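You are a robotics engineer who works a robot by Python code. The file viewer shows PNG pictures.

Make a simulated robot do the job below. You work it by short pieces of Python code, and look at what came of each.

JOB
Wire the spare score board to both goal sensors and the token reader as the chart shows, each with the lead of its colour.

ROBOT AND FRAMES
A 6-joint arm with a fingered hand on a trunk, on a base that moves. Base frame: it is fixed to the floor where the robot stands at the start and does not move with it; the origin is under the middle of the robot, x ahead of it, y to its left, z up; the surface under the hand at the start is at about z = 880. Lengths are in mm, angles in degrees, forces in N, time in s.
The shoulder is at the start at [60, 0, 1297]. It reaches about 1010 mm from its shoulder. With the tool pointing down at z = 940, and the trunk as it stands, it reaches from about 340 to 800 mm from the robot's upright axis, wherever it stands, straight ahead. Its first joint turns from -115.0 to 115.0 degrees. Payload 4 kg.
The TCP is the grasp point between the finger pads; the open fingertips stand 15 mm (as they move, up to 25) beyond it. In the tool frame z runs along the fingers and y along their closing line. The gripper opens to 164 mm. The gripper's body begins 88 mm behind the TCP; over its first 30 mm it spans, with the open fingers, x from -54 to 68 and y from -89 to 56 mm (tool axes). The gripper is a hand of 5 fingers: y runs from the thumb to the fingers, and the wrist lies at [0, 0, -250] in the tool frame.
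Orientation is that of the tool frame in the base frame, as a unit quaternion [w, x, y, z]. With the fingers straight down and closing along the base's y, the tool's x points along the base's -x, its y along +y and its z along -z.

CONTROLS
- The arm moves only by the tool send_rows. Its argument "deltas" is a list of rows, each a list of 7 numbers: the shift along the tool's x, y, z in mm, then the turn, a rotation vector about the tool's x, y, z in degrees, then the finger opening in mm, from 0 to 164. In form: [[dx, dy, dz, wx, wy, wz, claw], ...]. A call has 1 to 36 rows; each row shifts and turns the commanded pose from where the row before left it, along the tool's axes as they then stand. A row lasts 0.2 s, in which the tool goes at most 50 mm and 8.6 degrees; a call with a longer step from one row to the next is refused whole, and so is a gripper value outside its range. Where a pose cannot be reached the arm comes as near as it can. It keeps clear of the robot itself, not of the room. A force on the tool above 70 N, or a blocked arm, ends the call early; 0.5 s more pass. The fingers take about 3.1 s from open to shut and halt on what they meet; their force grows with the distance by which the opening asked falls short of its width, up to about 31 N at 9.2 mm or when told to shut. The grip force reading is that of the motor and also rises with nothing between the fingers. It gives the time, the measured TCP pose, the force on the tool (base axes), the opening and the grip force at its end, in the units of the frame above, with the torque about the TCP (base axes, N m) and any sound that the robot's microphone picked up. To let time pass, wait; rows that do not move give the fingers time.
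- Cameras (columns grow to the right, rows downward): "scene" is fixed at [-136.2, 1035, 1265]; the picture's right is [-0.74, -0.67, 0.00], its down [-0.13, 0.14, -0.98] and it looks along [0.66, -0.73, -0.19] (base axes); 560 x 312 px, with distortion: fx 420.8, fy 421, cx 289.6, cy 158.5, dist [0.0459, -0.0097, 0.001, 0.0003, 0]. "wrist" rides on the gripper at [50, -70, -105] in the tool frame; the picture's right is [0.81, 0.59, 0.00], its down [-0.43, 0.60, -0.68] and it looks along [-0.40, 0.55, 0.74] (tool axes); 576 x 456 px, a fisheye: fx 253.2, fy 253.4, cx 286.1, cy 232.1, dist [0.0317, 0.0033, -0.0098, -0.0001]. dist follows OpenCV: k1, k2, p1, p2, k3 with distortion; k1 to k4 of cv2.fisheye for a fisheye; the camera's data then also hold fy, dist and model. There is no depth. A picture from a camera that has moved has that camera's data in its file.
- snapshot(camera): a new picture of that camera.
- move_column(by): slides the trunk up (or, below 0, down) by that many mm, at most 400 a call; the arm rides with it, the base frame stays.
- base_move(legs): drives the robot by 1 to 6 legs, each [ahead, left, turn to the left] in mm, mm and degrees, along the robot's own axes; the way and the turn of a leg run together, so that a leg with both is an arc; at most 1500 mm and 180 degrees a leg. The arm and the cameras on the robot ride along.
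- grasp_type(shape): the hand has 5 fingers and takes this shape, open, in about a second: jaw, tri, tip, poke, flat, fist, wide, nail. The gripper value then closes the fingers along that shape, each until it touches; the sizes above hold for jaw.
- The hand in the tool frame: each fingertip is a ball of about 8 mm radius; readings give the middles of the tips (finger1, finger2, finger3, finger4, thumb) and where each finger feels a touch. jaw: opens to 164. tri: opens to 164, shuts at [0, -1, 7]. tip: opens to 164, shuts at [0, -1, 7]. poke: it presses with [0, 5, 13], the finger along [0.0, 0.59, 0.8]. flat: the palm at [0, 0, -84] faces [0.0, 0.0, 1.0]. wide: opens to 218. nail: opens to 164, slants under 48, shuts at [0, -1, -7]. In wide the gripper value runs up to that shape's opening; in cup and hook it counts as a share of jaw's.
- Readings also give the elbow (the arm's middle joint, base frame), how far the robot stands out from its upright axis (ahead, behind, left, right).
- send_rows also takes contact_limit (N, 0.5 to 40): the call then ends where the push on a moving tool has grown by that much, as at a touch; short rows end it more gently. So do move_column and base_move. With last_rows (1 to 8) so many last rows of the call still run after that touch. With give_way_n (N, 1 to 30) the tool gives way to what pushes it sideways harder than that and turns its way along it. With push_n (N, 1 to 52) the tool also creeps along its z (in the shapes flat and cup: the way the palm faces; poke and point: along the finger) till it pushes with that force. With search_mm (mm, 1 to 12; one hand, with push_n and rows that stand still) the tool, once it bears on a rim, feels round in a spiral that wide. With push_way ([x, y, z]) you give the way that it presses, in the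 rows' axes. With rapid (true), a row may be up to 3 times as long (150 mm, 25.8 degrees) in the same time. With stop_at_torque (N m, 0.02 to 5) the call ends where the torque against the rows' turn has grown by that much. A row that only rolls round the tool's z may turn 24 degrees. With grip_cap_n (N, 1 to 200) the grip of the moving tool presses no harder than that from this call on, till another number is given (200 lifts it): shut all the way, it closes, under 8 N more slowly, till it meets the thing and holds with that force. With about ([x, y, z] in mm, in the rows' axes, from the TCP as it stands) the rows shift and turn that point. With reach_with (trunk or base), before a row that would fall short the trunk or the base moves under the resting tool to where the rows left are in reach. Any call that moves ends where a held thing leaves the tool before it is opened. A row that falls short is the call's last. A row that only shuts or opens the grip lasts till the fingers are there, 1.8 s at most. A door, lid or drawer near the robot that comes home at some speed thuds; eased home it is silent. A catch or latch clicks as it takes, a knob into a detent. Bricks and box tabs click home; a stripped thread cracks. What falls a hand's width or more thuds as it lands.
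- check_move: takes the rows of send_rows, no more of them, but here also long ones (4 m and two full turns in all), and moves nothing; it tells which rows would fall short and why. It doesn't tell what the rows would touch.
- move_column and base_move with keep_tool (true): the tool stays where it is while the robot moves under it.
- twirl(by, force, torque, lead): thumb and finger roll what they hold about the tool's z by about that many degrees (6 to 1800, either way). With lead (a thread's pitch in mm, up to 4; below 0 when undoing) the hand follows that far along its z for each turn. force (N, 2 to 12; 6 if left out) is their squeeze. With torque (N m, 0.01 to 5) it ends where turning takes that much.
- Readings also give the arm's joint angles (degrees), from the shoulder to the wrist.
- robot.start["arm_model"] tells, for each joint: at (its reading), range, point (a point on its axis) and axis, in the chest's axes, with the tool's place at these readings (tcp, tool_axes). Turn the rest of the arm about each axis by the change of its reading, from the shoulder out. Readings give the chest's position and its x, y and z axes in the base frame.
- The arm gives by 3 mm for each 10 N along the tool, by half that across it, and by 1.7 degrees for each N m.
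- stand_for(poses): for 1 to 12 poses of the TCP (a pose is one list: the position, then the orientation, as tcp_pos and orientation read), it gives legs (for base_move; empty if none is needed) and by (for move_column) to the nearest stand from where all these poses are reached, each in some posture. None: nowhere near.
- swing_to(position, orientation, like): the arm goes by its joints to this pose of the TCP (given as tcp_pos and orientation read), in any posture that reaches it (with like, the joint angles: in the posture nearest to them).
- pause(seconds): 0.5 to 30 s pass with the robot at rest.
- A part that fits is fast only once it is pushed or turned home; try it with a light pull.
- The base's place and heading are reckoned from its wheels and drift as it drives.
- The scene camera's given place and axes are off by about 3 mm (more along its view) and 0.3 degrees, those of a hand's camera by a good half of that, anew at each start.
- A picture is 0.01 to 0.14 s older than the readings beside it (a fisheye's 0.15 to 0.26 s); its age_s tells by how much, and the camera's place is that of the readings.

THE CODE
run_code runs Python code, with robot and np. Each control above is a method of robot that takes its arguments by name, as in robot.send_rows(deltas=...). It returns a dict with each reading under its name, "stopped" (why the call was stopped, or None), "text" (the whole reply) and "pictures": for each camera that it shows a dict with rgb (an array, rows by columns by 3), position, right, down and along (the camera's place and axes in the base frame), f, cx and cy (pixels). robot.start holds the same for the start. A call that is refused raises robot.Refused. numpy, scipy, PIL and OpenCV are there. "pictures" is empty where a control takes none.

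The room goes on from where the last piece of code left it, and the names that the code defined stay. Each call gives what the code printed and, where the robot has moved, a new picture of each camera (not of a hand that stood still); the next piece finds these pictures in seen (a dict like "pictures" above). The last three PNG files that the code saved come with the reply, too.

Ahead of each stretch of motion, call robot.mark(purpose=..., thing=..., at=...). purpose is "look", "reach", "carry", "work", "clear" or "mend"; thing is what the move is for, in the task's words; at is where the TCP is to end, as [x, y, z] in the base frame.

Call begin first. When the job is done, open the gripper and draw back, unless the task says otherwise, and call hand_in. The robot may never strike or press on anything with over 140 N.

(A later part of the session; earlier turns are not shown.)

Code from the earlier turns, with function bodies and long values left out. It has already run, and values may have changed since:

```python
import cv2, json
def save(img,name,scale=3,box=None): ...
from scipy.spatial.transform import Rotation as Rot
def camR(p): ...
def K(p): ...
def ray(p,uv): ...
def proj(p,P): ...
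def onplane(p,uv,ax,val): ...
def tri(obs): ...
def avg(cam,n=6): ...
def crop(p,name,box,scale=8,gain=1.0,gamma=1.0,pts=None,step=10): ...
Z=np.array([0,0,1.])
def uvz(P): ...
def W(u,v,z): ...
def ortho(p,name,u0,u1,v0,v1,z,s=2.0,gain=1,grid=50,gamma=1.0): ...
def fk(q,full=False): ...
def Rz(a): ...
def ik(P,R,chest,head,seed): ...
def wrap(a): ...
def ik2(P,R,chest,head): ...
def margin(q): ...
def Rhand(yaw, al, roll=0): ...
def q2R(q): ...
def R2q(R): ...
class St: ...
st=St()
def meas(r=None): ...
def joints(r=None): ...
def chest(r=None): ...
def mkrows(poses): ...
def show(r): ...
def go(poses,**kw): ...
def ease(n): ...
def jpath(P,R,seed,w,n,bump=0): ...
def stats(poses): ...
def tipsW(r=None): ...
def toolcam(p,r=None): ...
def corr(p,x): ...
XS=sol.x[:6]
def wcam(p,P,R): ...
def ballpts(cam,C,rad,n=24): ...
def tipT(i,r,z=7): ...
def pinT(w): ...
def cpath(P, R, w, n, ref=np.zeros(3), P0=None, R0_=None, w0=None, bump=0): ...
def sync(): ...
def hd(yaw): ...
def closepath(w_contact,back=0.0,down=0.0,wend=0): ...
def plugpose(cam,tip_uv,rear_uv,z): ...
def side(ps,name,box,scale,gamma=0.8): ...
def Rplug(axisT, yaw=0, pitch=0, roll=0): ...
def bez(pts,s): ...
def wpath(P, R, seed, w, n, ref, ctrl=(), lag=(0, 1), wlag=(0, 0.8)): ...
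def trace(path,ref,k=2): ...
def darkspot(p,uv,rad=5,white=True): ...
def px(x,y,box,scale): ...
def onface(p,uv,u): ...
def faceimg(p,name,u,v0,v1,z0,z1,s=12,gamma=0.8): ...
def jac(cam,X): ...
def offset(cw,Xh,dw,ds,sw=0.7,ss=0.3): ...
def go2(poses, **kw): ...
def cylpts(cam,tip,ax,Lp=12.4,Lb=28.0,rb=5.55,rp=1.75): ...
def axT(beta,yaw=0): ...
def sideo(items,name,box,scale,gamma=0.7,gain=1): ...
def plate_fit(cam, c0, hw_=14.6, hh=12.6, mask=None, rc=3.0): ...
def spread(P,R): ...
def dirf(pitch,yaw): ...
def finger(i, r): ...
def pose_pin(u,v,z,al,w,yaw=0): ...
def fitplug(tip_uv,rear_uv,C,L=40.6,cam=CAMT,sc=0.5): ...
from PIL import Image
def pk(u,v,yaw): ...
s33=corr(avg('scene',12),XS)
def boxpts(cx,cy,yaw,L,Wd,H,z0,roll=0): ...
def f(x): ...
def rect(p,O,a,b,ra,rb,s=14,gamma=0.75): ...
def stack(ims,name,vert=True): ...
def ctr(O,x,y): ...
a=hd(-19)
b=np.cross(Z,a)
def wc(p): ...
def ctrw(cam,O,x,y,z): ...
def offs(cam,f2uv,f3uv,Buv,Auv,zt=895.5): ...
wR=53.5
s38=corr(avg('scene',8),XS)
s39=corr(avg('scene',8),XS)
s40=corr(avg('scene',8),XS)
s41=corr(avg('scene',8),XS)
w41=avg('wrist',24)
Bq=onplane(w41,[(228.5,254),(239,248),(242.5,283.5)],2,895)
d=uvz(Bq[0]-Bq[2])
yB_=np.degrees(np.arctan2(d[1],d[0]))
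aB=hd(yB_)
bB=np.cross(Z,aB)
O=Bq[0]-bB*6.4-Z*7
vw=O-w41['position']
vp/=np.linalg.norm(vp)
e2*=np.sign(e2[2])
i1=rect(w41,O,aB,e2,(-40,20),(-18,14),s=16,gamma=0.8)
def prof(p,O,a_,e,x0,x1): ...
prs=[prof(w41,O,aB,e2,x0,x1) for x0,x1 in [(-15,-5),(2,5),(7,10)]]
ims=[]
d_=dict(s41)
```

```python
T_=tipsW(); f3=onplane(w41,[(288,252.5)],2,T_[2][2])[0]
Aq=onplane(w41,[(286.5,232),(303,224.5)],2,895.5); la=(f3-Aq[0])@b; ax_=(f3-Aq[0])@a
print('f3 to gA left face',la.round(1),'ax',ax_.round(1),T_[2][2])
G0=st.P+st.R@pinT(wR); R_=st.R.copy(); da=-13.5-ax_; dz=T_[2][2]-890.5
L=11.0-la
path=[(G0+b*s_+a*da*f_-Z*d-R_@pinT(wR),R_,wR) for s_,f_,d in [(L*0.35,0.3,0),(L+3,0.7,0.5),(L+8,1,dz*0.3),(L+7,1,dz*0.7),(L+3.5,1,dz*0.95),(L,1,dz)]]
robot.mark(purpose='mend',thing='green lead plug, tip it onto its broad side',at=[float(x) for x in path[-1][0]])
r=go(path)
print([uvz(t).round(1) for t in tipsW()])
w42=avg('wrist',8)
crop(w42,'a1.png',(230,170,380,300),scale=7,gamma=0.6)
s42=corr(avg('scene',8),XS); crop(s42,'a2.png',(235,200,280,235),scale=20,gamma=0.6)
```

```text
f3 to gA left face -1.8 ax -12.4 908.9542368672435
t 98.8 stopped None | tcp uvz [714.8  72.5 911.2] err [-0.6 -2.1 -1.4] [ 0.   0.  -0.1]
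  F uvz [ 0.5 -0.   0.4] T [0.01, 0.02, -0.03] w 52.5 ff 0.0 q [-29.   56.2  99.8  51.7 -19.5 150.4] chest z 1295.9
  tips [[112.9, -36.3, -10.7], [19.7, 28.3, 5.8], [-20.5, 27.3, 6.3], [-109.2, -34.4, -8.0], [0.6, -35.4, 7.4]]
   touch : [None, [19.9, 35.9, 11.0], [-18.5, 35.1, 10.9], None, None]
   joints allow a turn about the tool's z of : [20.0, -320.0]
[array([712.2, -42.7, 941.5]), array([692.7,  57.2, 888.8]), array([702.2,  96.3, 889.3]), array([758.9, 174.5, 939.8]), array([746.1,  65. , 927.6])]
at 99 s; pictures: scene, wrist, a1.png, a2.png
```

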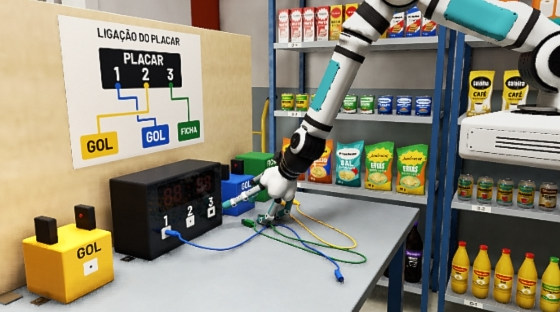

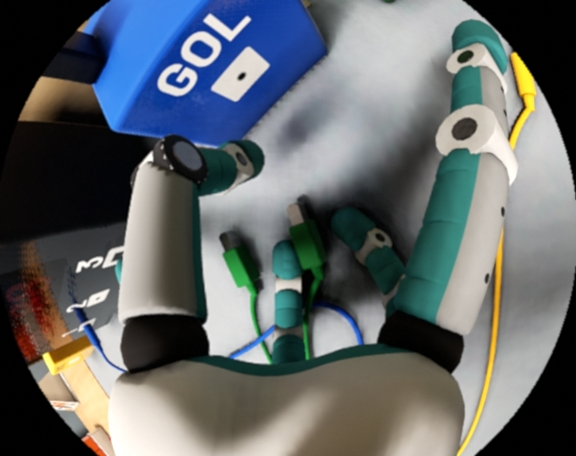

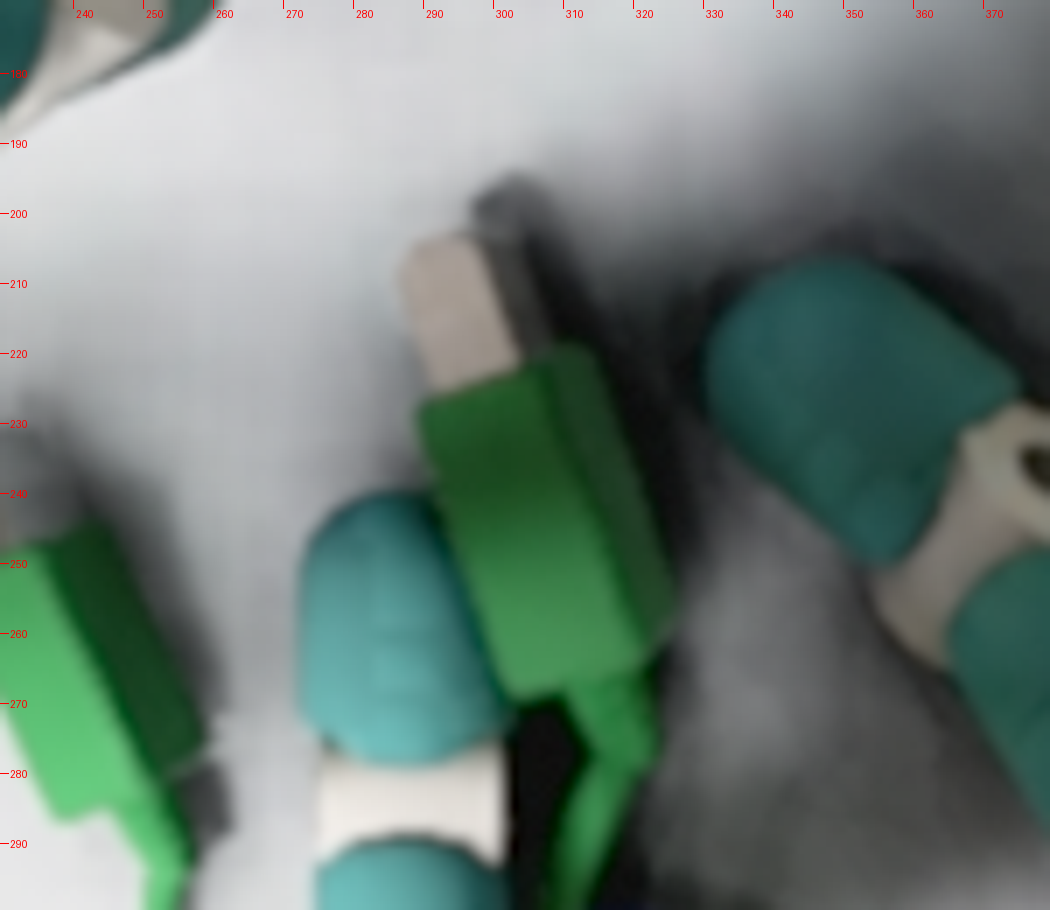

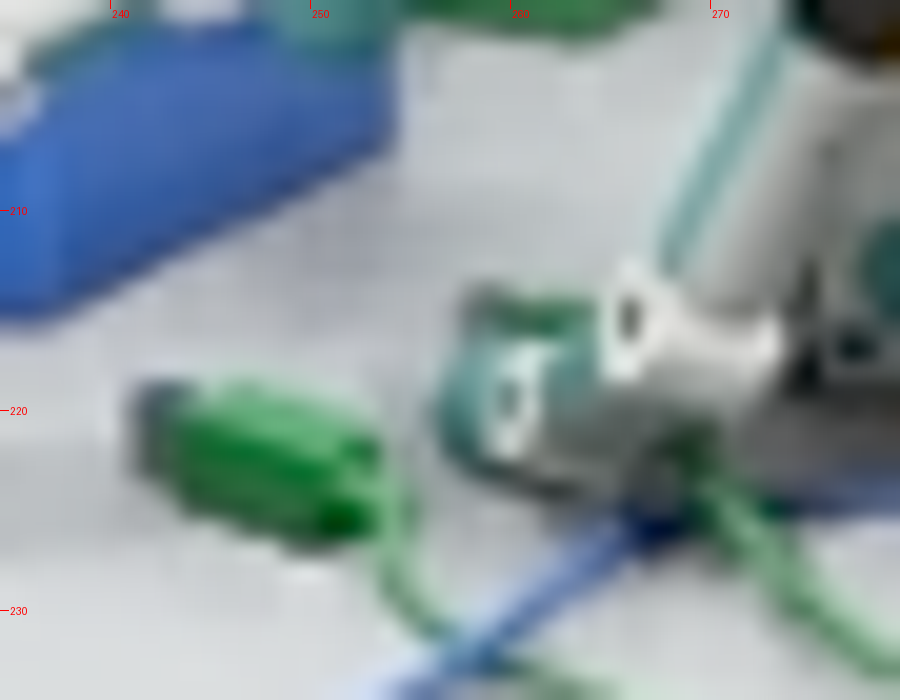

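```python
G0=st.P+st.R@pinT(wR); R_=st.R.copy()
path=[(G0-b*s_+Z*d-R_@pinT(wR),R_,wR) for s_,d in [(1.5,2),(3.5,4.5),(6,6.7),(8,8)]]
r=go(path)
print([uvz(t).round(1) for t in tipsW()])
w43=avg('wrist',8)
crop(w43,'a1.png',(210,170,360,300),scale=7,gamma=0.6)
s43=corr(avg('scene',8),XS); crop(s43,'a2.png',(235,200,280,235),scale=20,gamma=0.6)
```

```text
t 99.9 stopped None | tcp uvz [713.2  64.5 918.3] err [ 0.3 -2.5 -2.3] [-0.1 -0.1 -0. ]
  F uvz [-0.1  0.  -0.5] T [0.0, 0.03, -0.02] w 52.5 ff 0.1 q [-28.2  54.8 101.2  50.2 -19.3 151.2] chest z 1295.9
  tips [[112.9, -36.3, -10.7], [20.3, 28.3, 5.7], [-20.6, 27.8, 6.9], [-109.2, -34.4, -8.0], [0.6, -35.4, 7.4]]
   joints allow a turn about the tool's z of : [20.0, -320.0]
[array([710.6, -50.6, 948.8]), array([690.9,  48.6, 896. ]), array([700.6,  88.4, 895.6]), array([757.2, 166.6, 946.8]), array([744.5,  57.1, 934.8])]
at 100 s; pictures: scene, wrist, a1.png, a2.png
```

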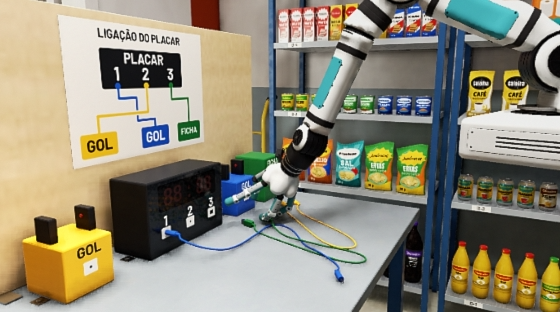

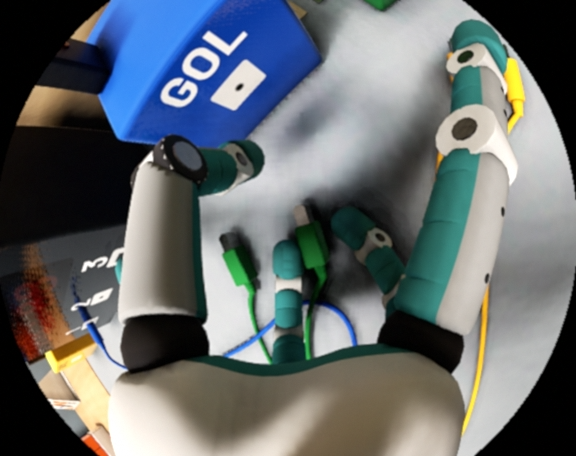

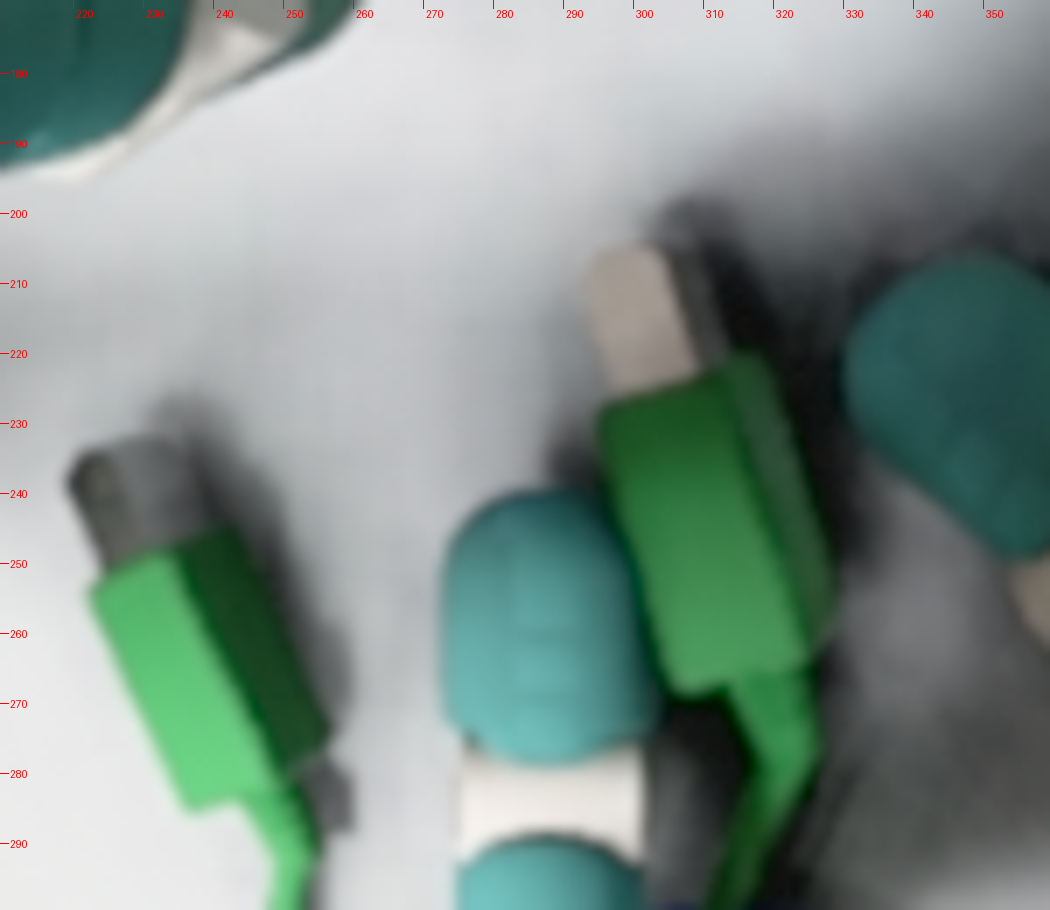

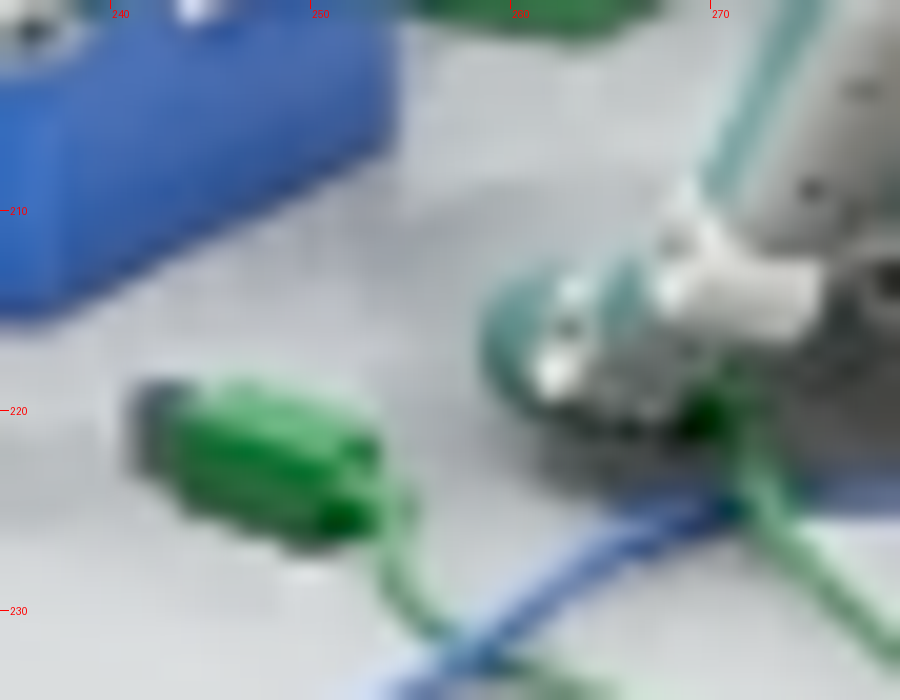

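```python
T_=tipsW(); f3=onplane(w43,[(287.7,253)],2,T_[2][2])[0]; camoff=f3-T_[2]
Aq=onplane(w43,[(294.5,228),(312.3,222),(305.8,270),(324,264)],2,896); d=uvz(Aq[0]+Aq[1]-Aq[2]-Aq[3]); yA_=np.degrees(np.arctan2(d[1],d[0])); GA3=Aq.mean(0)-camoff
print('gA',uvz(GA3).round(1),yA_,'camoff',uvz(camoff).round(1),'cmd-meas',uvz(st.P-meas()[0]).round(1))
def tip_arc(G,yawP,yawH,al,sig,thetas,w,side=1,ztab=880.0,pre=0.0,lead=0.0,back=0.0):
    # side=+1 rolls the plug to the left; returns hand poses for plug tilts thetas
    a_=hd(yawP); b_=np.cross(Z,a_)*side; piv=G+b_*6.4; piv=piv-Z*(piv[2]-ztab)
    R0_=Rot.from_rotvec(a_*np.radians(sig*side)).as_matrix()@Rhand(yawH,al)
    M=piv+b_*(-10.8+lead)+Z*(21.1-pre)-a_*back; out=[]
    for th in thetas:
        Q=Rot.from_rotvec(-a_*np.radians(th*side)).as_matrix(); R_=Q@R0_
        out.append((piv+Q@(M-piv)-R_@pinT(w),R_,w))
    return out
for yawH in (-12,-17,-22):
    print('hand yaw',yawH)
    for P_,R_,w_ in tip_arc(GA3,yA_,yawH,47,20,[0,24,48],23):
        q=ik(P_,R_,*chest(),joints())[0]
        print(q.round(0),'f1',uvz(P_+R_@tipT(0,119,-11)).round(0),'f4',uvz(P_+R_@tipT(3,119,-11)).round(0),'f2',uvz(P_+R_@tipT(1,19.5)).round(1),'f3',uvz(P_+R_@tipT(2,19.5)).round(1),'kn',[round((P_+R_@finger(i,19.5)[k])[2],1) for i in (1,2) for k in (1,2)])
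```

```text
gA [695.4  73.7 896. ] -24.424313511743716 camoff [-2.9 -0.   0. ] cmd-meas [-0.3  2.5  2.3]
hand yaw -12
[-23.  57. 110.   2. -36. 205.] f1 [691. -56. 911.] f4 [733. 153. 987.] f2 [691.5  59.1 897.3] f3 [695.7  80.3 904.9] kn [np.float64(898.7), np.float64(892.1), np.float64(919.1), np.float64(906.2)]
[-32.  56. 102.  56. -26. 146.] f1 [701. -34. 960.] f4 [748. 187. 944.] f2 [695.1  67.2 904.4] f3 [699.9  89.6 902.9] kn [np.float64(918.5), np.float64(904.6), np.float64(914.3), np.float64(901.8)]
[-39.  63.  87. 100. -40.  94.] f1 [718.   3. 995.] f4 [755. 201. 891.] f2 [699.7  77.3 907.4] f3 [703.4  97.3 896.9] kn [np.float64(931.5), np.float64(912.9), np.float64(903.5), np.float64(893.6)]
hand yaw -17
[-25.  56. 109.  10. -34. 203.] f1 [681. -55. 910.] f4 [742. 149. 987.] f2 [690.5  59.4 897.2] f3 [696.6  80.1 905. ] kn [np.float64(900.0), np.float64(892.5), np.float64(920.7), np.float64(906.8)]
[-33.  56. 100.  66. -28. 142.] f1 [691. -34. 960.] f4 [757. 182. 944.] f2 [694.2  67.5 904.5] f3 [700.8  89.3 902.9] kn [np.float64(918.2), np.float64(904.5), np.float64(914.0), np.float64(901.6)]
[-40.  64.  85. 102. -44.  96.] f1 [708.   4. 997.] f4 [764. 196. 891.] f2 [698.7  77.5 907.5] f3 [704.3  97.  896.8] kn [np.float64(929.9), np.float64(912.4), np.float64(901.4), np.float64(892.7)]
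hand yaw -22
[-26.  56. 108.  18. -32. 201.] f1 [671. -54. 909.] f4 [750. 143. 986.] f2 [689.6  59.7 897.2] f3 [697.6  79.7 905. ] kn [np.float64(901.3), np.float64(893.0), np.float64(922.2), np.float64(907.4)]
[-35.  57.  98.  74. -30. 138.] f1 [681. -33. 960.] f4 [765. 176. 945.] f2 [693.2  67.8 904.5] f3 [701.8  89.  902.9] kn [np.float64(917.9), np.float64(904.5), np.float64(913.7), np.float64(901.5)]
[-41.  66.  82. 104. -48.  98.] f1 [698.   5. 998.] f4 [772. 191. 892.] f2 [697.8  77.9 907.5] f3 [705.3  96.7 896.8] kn [np.float64(928.0), np.float64(911.7), np.float64(899.4), np.float64(892.0)]
at 100 s; pictures: none, as the robot has not moved
```

```python
ims=[]
for nm in ('w33','w34','w35','w36','w37','w38','w39','w40','w41','w42','w43'):
    c_=globals()[nm]
    uv0=proj(c_,W(785,36.5,927))[0]
    img=np.asarray(c_['rgb'],float); x0,y0=int(round(uv0[0])),int(round(uv0[1]))
    sub=img[y0-9:y0+10,x0-9:x0+10]; g=cv2.GaussianBlur(sub[...,0],(0,0),1.2); hat=cv2.morphologyEx(sub[...,0].astype(np.float32),cv2.MORPH_BLACKHAT,np.ones((11,11),np.uint8))
    hat=cv2.GaussianBlur(hat,(0,0),1); j,i=np.unravel_index(hat.argmax(),hat.shape)
    uv=darkspot(c_,(x0-9+i,y0-9+j),rad=4)
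    uv=np.array(uv).ravel()[:2]
    X=onface(c_,[uv],785)[0]; print(nm,uv.round(1),uvz(X).round(1),'cam',uvz(c_['position']).round(0))
```

```text
w33 [295.6  20.4] [785.   37.7 940.1] cam [ 647.   99. 1074.]
w34 [320.7  66. ] [785.   34.8 910.6] cam [ 703.   58. 1057.]
w35 [307.8  52.7] [785.   35.  924.1] cam [ 702.   56. 1050.]
w36 [362.2  39. ] [785.   36.9 930.3] cam [ 714.   83. 1061.]
w37 [296.5  49.2] [785.   37.5 942.2] cam [ 702.   56. 1059.]
w38 [299.   55.2] [785.   35.9 926.4] cam [ 701.   54. 1051.]
w39 [276.8  65.4] [785.   36.9 923.6] cam [ 696.   42. 1047.]
w40 [261.4  63.1] [785.   35.9 925.2] cam [ 694.   36. 1040.]
w41 [246.8  98.4] [785.   34.6 924.5] cam [ 691.   13. 1055.]
w42 [241.3  75.9] [785.   37.  924.4] cam [ 692.   25. 1036.]
w43 [239.   86.7] [785.   35.9 923.6] cam [ 690.   18. 1042.]
at 100 s; pictures: none, as the robot has not moved
```

```python
aP=hd(-24.4); bP=np.cross(Z,aP)
def RV(roll,yawH=-16,al=47,ax=None):
    ax=aP if ax is None else ax
    return Rot.from_rotvec(ax*np.radians(roll)).as_matrix()@Rhand(yawH,al)
F3=st.P+st.R@tipT(2,wR/2+8); R0_=st.R.copy(); R1=RV(-24.5); rv=Rot.from_matrix(R1@R0_.T).as_rotvec()
path=[]
for s_,w_,dz in [(0.12,52,0.5),(0.35,49,1.5),(0.6,45,2.5),(0.82,38,3),(0.96,30,3),(1,22.5,3),(1,22.5,3)]:
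    R_=Rot.from_rotvec(rv*s_).as_matrix()@R0_
    path.append((F3+bP*0.5*s_+Z*dz-R_@tipT(2,w_/2+8),R_,w_))
path=path[:-1]
for P_,R_,w_ in path:
    q=ik(P_,R_,*chest(),joints())[0]; r_=w_/2+8
    print(q.round(0),'f4',uvz(P_+R_@tipT(3,119,-11)).round(0),'f2',uvz(P_+R_@tipT(1,r_)).round(1),'f3',uvz(P_+R_@tipT(2,r_)).round(1),'kn',[round(float((P_+R_@finger(i,r_)[k])[2]),1) for i in (2,) for k in (1,2)])
stats(path)
robot.mark(purpose='mend',thing='green lead plug, tip it onto its broad side',at=[float(x) for x in path[-1][0]])
r=go(path)
print([uvz(t).round(1) for t in tipsW()])
w44=avg('wrist',8)
crop(w44,'a1.png',(230,160,380,290),scale=7,gamma=0.6)
s44=corr(avg('scene',8),XS); crop(s44,'a2.png',(235,195,290,235),scale=18,gamma=0.6)
```

```text
[-30.  55. 100.  62. -21. 139.] f4 [758. 176. 948.] f2 [691.5  51.8 900. ] f3 [700.   90.8 898.2] kn [917.3, 899.6]
[-32.  56.  98.  77. -25. 124.] f4 [760. 181. 939.] f2 [691.5  54.1 904.7] f3 [700.1  91.  899.2] kn [915.9, 899.5]
[-35.  58.  95.  87. -30. 113.] f4 [761. 185. 927.] f2 [691.8  57.3 909.1] f3 [700.1  91.1 900.2] kn [913.9, 899.2]
[-37.  59.  92.  94. -36. 105.] f4 [761. 188. 916.] f2 [692.7  62.3 911.4] f3 [700.2  91.2 900.7] kn [910.9, 898.4]
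[-38.  61.  90.  97. -39. 102.] f4 [759. 190. 906.] f2 [693.8  67.2 911.4] f3 [700.2  91.2 900.7] kn [908.1, 897.5]
[-39.  62.  89.  97. -40. 101.] f4 [758. 192. 902.] f2 [694.8  71.3 910. ] f3 [700.2  91.3 900.7] kn [906.6, 897.1]
n 6 max step 4.4 6.2
t 101.6 stopped None | tcp uvz [705.2  83.6 917.2] err [-1.4 -1.7 -2.1] [-0.4  0.2 -0. ]
  F uvz [0.3 0.3 0.1] T [0.01, 0.0, 0.04] w 25.1 ff 0.1 q [-38.5  61.4  89.7  96.8 -40.1 101.7] chest z 1295.9
  tips [[109.7, -35.7, -7.3], [12.0, 17.4, 6.5], [-12.2, 17.3, 6.0], [-109.1, -36.3, -7.7], [0.9, -18.8, 6.1]]
   joints allow a turn about the tool's z of : [70.0, -270.0]
[array([704.6,  -7.5, 988.4]), array([691.5,  69.1, 907.6]), array([697. ,  90.6, 898. ]), array([756.7, 184.9, 898.1]), array([723.5,  80.8, 924. ])]
at 102 s; pictures: scene, wrist, a1.png, a2.png
```

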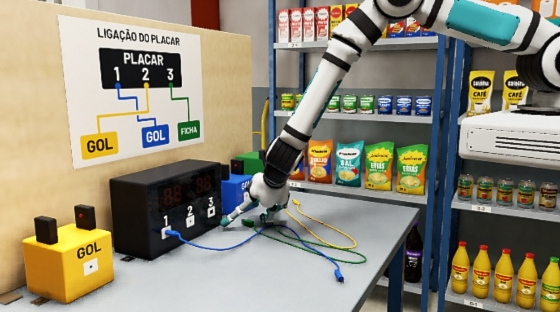

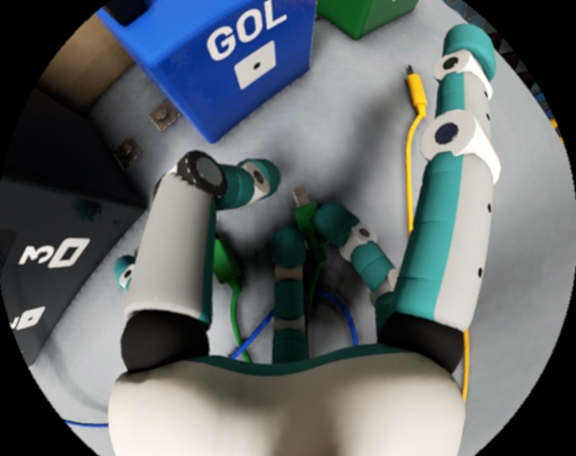

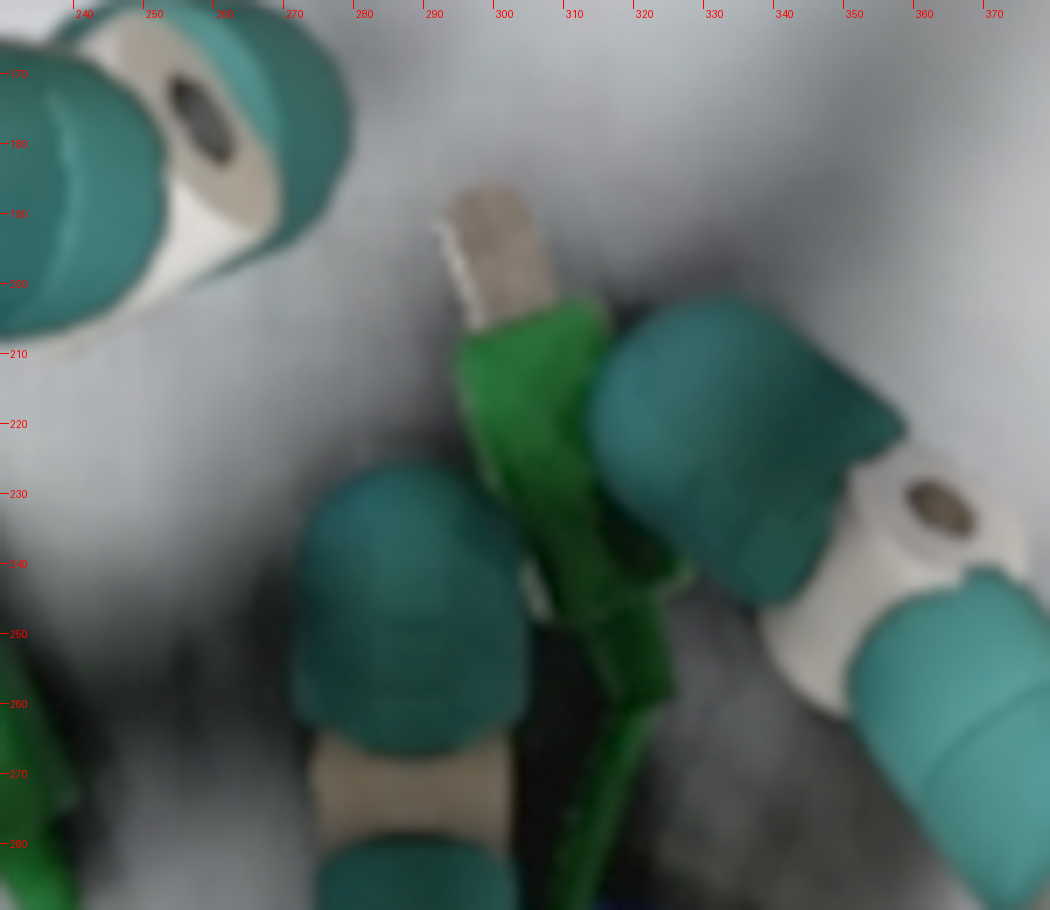

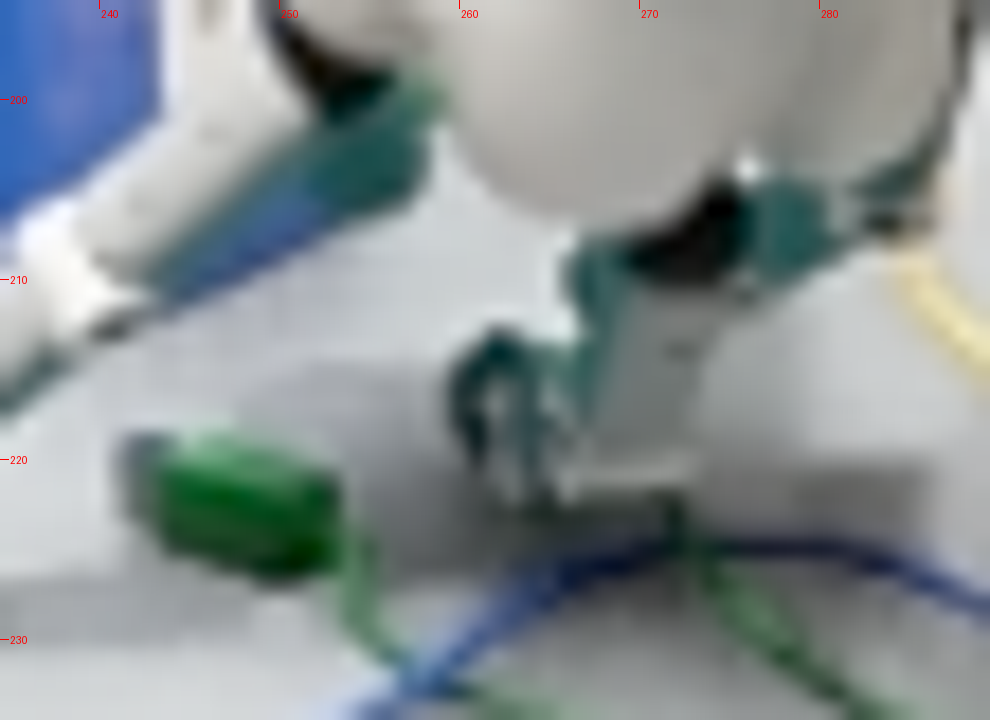

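```python
F3=st.P+st.R@tipT(2,25/2+8); wV=18.0; rV=18.3
path=[(F3-Z*d-st.R@tipT(2,rV),st.R,wV) for d in (0,0.3,1.5,2.5,3.5,4.5,5.5,6.5,7.5)]
r=go(path,contact_limit=4)
print([uvz(t).round(1) for t in tipsW()])
w45=avg('wrist',8)
crop(w45,'a1.png',(230,160,380,290),scale=7,gamma=0.6)
```

```text
t 104.2 stopped stopped in row 9: the force on the tool changed by as much as was asked; the commanded pose now lies on the row's line, as far along as the tool got | tcp uvz [704.9  85.  911.1] err [-0.5 -1.4  0.9] [-0.3 -0.1  0.2]
  F uvz [ 0.6 -0.7  4.2] T [-0.05, 0.05, 0.03] w 17.1 ff 0.0 q [-38.7  62.4  89.   96.6 -40.2 102.2] chest z 1295.9
  tips [[111.3, -36.4, -8.4], [10.9, 12.3, 6.2], [-10.6, 13.7, 7.5], [-110.4, -36.2, -9.5], [-0.7, -17.7, 7.1]]
   touch : [None, [5.4, 12.8, 15.0], None, None, None]
   joints allow a turn about the tool's z of : [70.0, -270.0]
   stopped in row 9 : the force on the tool changed by as much as was asked; the commanded pose now lies on the row's line, as far along as the tool got
[array([703.9,  -6.9, 984.2]), array([695.6,  71.8, 904.2]), array([700.2,  90. , 893.5]), array([755.6, 188.4, 892.8]), array([723.3,  83.2, 916. ])]
at 104 s; pictures: scene, wrist, a1.png
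```

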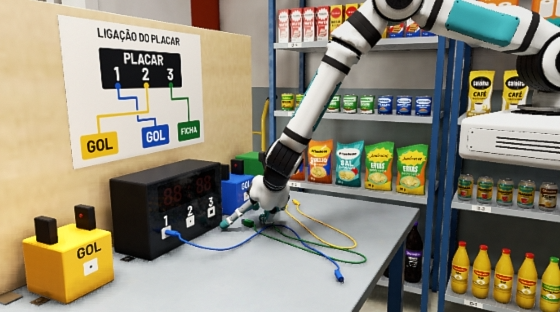

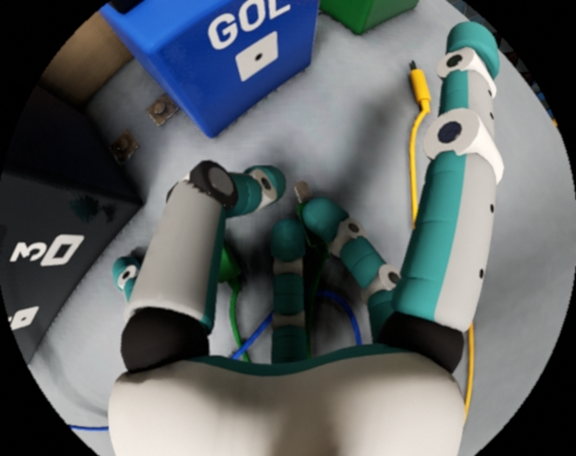

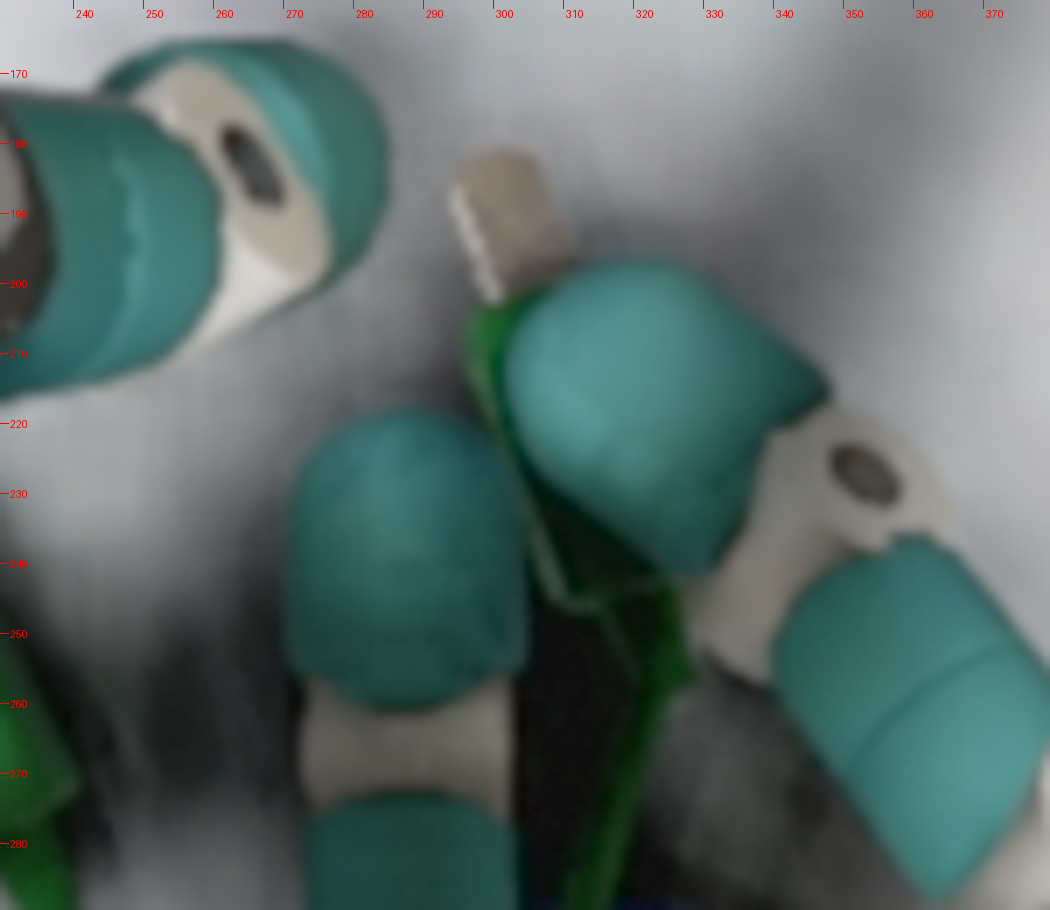

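```python
def Mw(th,S=21.5,s0=29.5,rel=0.38):
    sg=np.radians(s0+rel*th); ct=S*np.cos(sg)-9; cs=S*np.sin(sg)-9
    x,z=(-34.6+ct)/2,(41-cs)/2; t=np.radians(th)
    return np.array([x*np.cos(t)+z*np.sin(t),-x*np.sin(t)+z*np.cos(t)])
refV=np.array([0,0.809*rV,7.]); MV0=st.P+st.R@refV; RV0=st.R.copy()
def arcV(ths,extra=1.5,sink=0.7):
    out=[]
    for th in ths:
        d=Mw(th)-Mw(0); R_=Rot.from_rotvec(aP*np.radians(0.62*th)).as_matrix()@RV0; k=min(th/10,1)
        out.append((MV0-bP*(d[0]+extra*k)+Z*(d[1]-sink*k)-R_@refV,R_,wV))
    return out
path=arcV([4,10,17,24,30]); print([ik(P_,R_,*chest(),joints())[0].round(0) for P_,R_,_ in arcV([30,50])])
r=go(path)
print([uvz(t).round(1) for t in tipsW()])
w46=avg('wrist',8)
crop(w46,'a1.png',(220,160,370,290),scale=7,gamma=0.6)
s46=corr(avg('scene',8),XS); crop(s46,'a2.png',(235,195,290,235),scale=18,gamma=0.6)
```

```text
[array([-33.,  57., 101.,  65., -29., 140.]), array([-29.,  55., 107.,  34., -28., 174.])]
t 105.7 stopped None | tcp uvz [697.9  71.4 916.9] err [-0.6  0.7  2.2] [ 0.4 -0.1  0.1]
  F uvz [2.  0.3 7.1] T [-0.02, -0.03, 0.02] w 17.6 ff 0.0 q [-33.   56.2 101.4  64.4 -28.4 141.3] chest z 1296.8
  tips [[110.8, -36.2, -9.7], [8.6, 12.3, 6.2], [-10.2, 12.4, 6.4], [-110.4, -36.2, -9.5], [-0.7, -17.7, 7.1]]
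   touch : [None, [4.5, 13.9, 15.1], [-5.5, 15.7, 12.8], None, None]
   joints allow a turn about the tool's z of : [30.0, -310.0]
[array([688.2, -37.1, 959.3]), array([690.5,  63.3, 905. ]), array([695.6,  81.3, 902.9]), array([748.3, 174.6, 937.1]), array([715.4,  67.9, 923.5])]
at 107 s; pictures: scene, wrist, a1.png, a2.png
```

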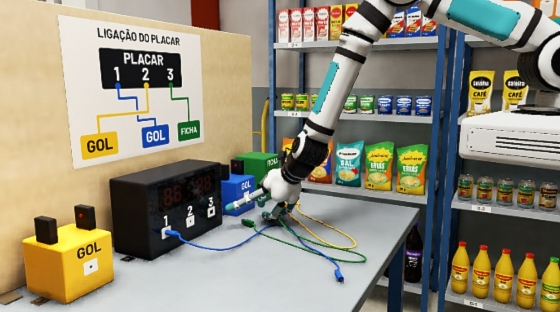

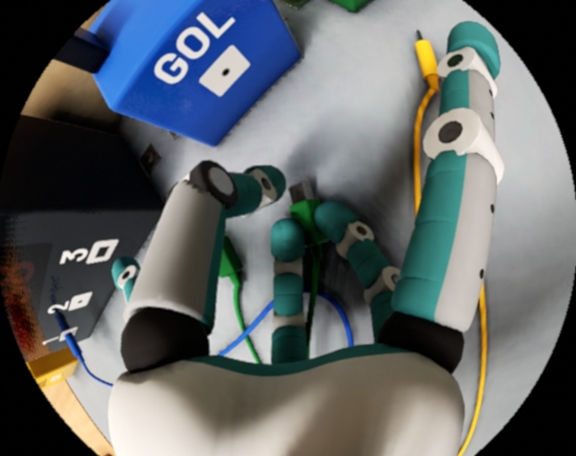

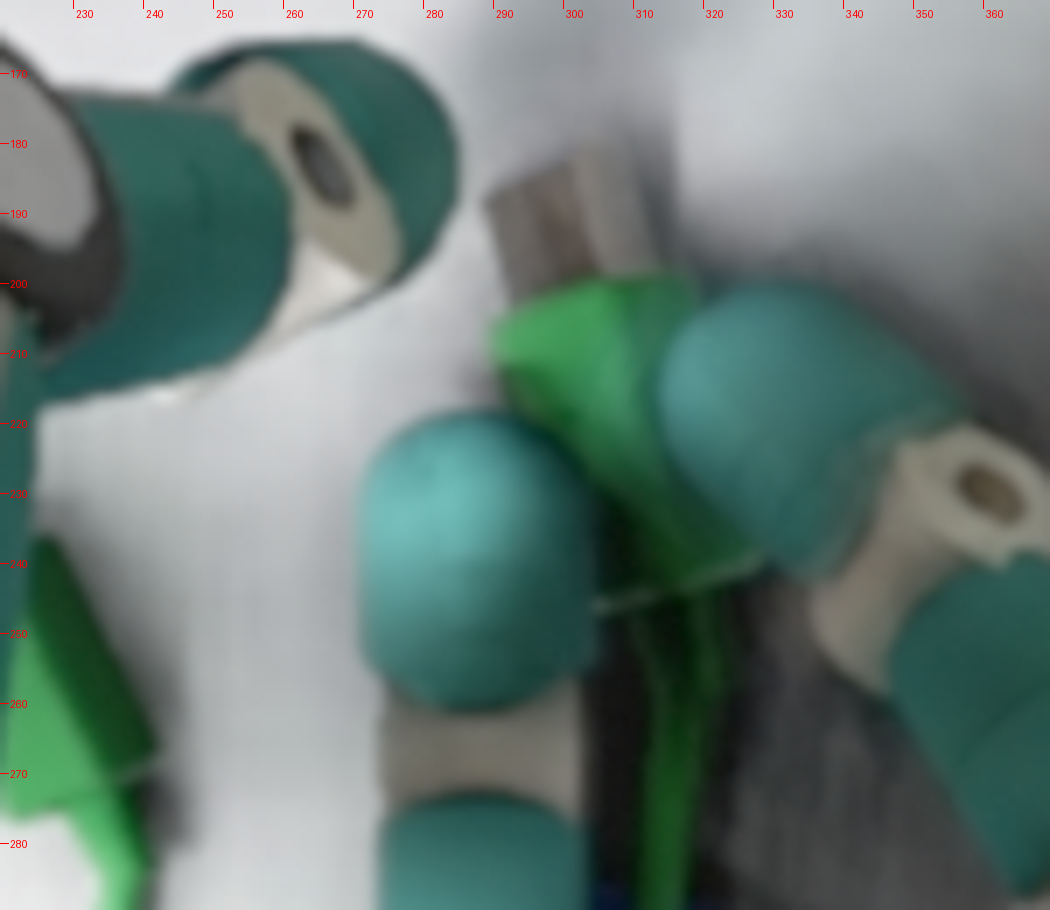

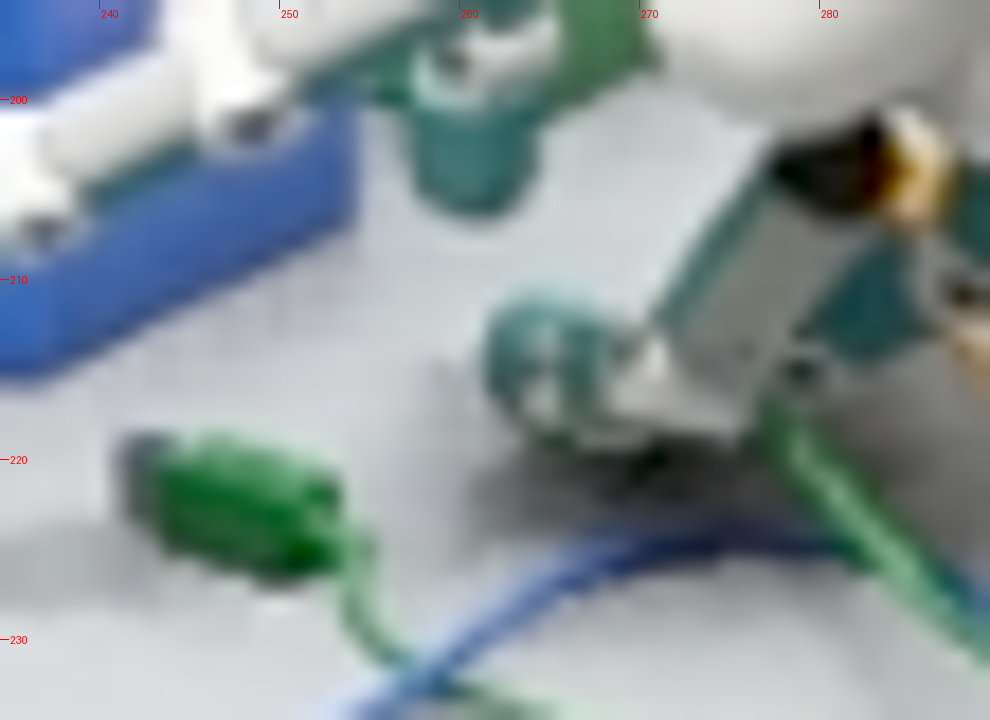

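```python
G0=st.P+st.R@refV; R0_=st.R.copy()
path=[]
for s_,d,ro in [(3,0.5,1.5),(6,2,3),(7.5,6,3.5),(7.5,12,3)]:
    R_=Rot.from_rotvec(aP*np.radians(ro)).as_matrix()@R0_; path.append((G0-bP*s_+Z*d-R_@refV,R_,wV))
r=go(path)
print([uvz(t).round(1) for t in tipsW()])
w47=avg('wrist',8)
crop(w47,'a1.png',(220,160,370,290),scale=7,gamma=0.6)
s47=corr(avg('scene',8),XS); crop(s47,'a2.png',(235,195,375,275),scale=7,gamma=0.6)
```

```text
t 108.1 stopped None | tcp uvz [695.8  62.7 924.8] err [ 0.8 -0.4 -2. ] [ 0.4 -0.2 -0.1]
  F uvz [-0.6 -0.2 -1.5] T [-0.04, 0.02, 0.01] w 17.8 ff 0.0 q [-31.5  54.  104.5  56.6 -27.5 149.5] chest z 1296.8
  tips [[111.9, -36.1, -10.7], [11.2, 12.5, 5.4], [-12.3, 18.1, 7.5], [-110.4, -36.2, -9.5], [-0.7, -17.7, 7.1]]
   touch : [None, [7.3, 13.2, 14.1], [-5.2, 17.6, 10.0], None, None]
   joints allow a turn about the tool's z of : [20.0, -320.0]
[array([683.9, -48.5, 962.6]), array([687.3,  52.9, 912.9]), array([691.2,  76. , 906.4]), array([745.9, 164.7, 951. ]), array([713.2,  58.8, 931.6])]
at 108 s; pictures: scene, wrist, a1.png, a2.png
```

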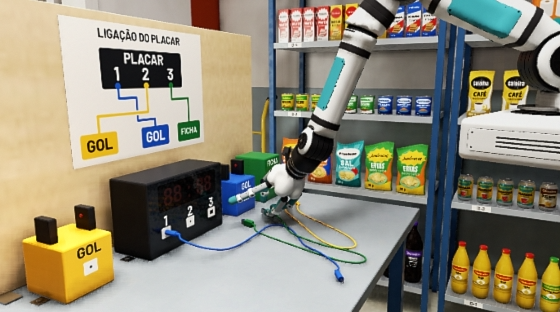

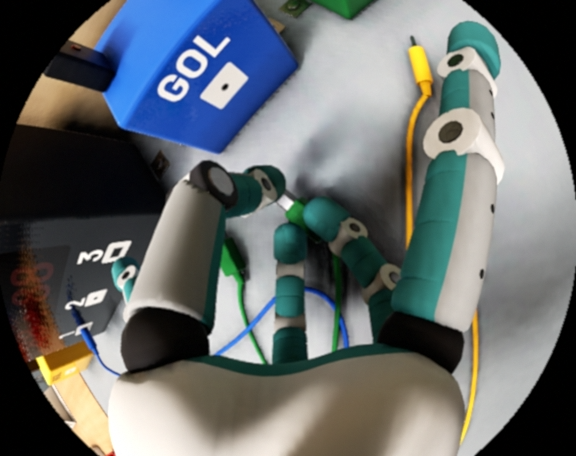

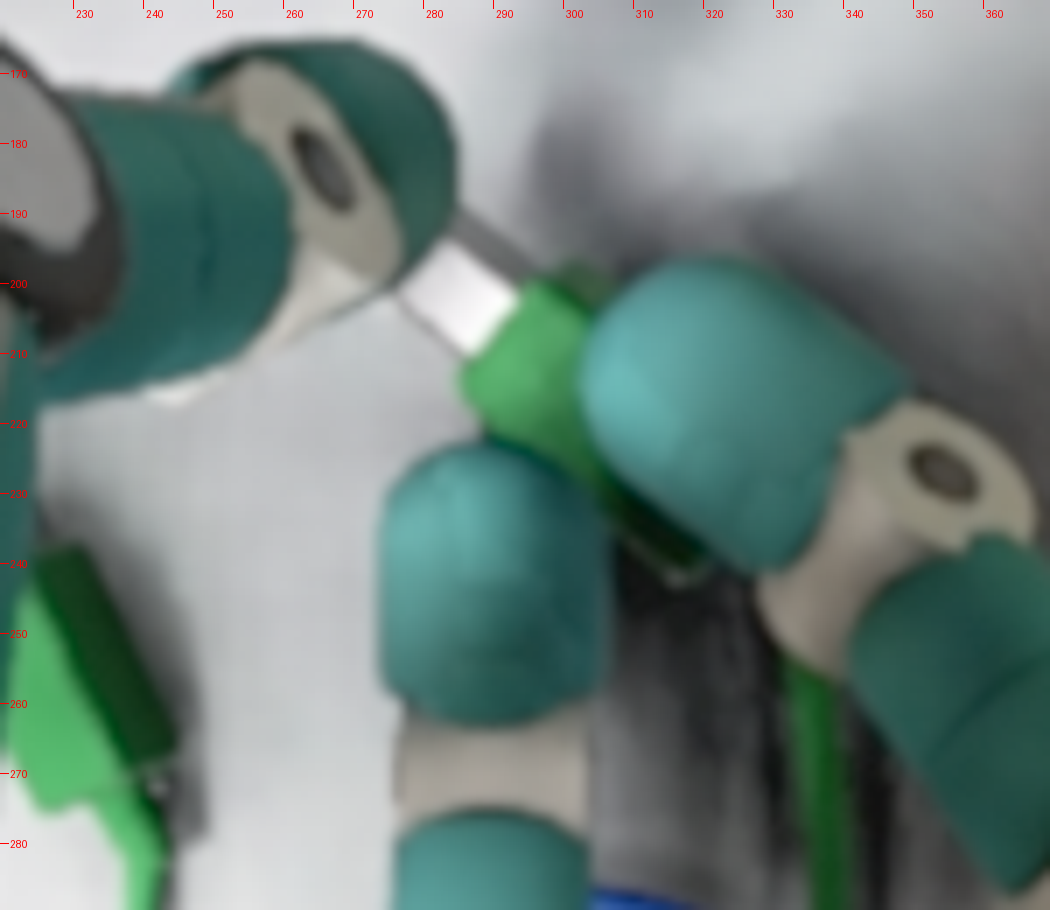

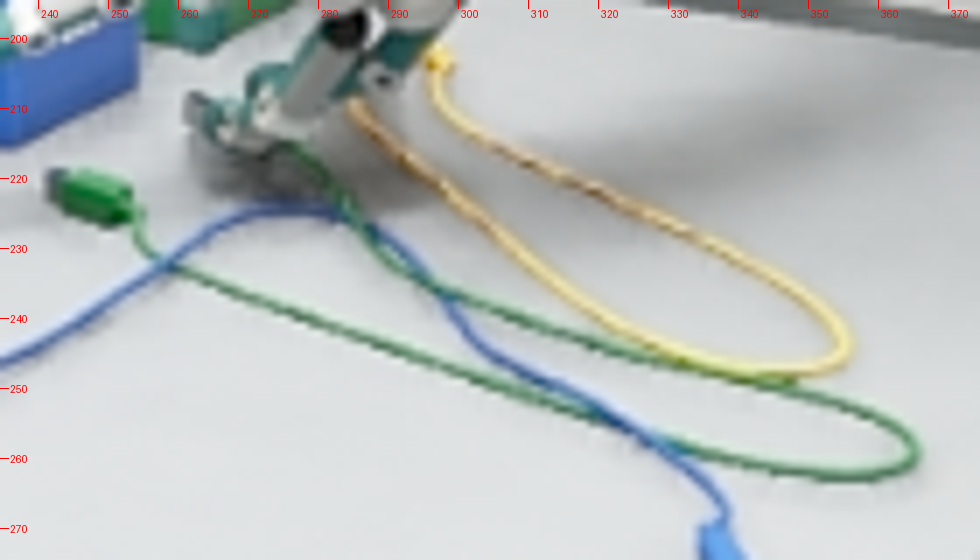

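```python
G0=st.P+st.R@refV; R0_=st.R.copy()
path=[]
for d,w_,ro in [(3,18,0),(6,19,0),(7,25,-1),(7,32,-3),(6,38,-5)]:
    R_=Rot.from_rotvec(aP*np.radians(ro)).as_matrix()@R0_; path.append((G0-Z*d-R_@pinT(max(w_,20.6)),R_,w_))
r=go(path)
print([uvz(t).round(1) for t in tipsW()])
w48=avg('wrist',8)
crop(w48,'a1.png',(220,160,370,290),scale=7,gamma=0.6)
s48=corr(avg('scene',8),XS); crop(s48,'a2.png',(235,195,375,275),scale=7,gamma=0.6)
```

```text
t 109.9 stopped None | tcp uvz [702.1  62.3 924.8] err [ 1.3 -1.2 -0.4] [ 0.1  0.2 -0.1]
  F uvz [-0.8  0.1  0.4] T [0.0, 0.02, 0.0] w 40.0 ff 0.0 q [-32.7  55.4 100.9  69.6 -28.5 134.2] chest z 1297.3
  tips [[111.9, -36.1, -10.7], [11.4, 24.7, 4.6], [-12.9, 23.4, 5.5], [-110.4, -36.2, -9.5], [-0.1, -27.0, 6.7]]
   joints allow a turn about the tool's z of : [40.0, -300.0]
[array([692. , -45.3, 972.1]), array([683.5,  53. , 906.7]), array([691.6,  75.8, 903.5]), array([753.1, 166. , 940.3]), array([726.2,  57.5, 937.7])]
at 110 s; pictures: scene, wrist, a1.png, a2.png
```

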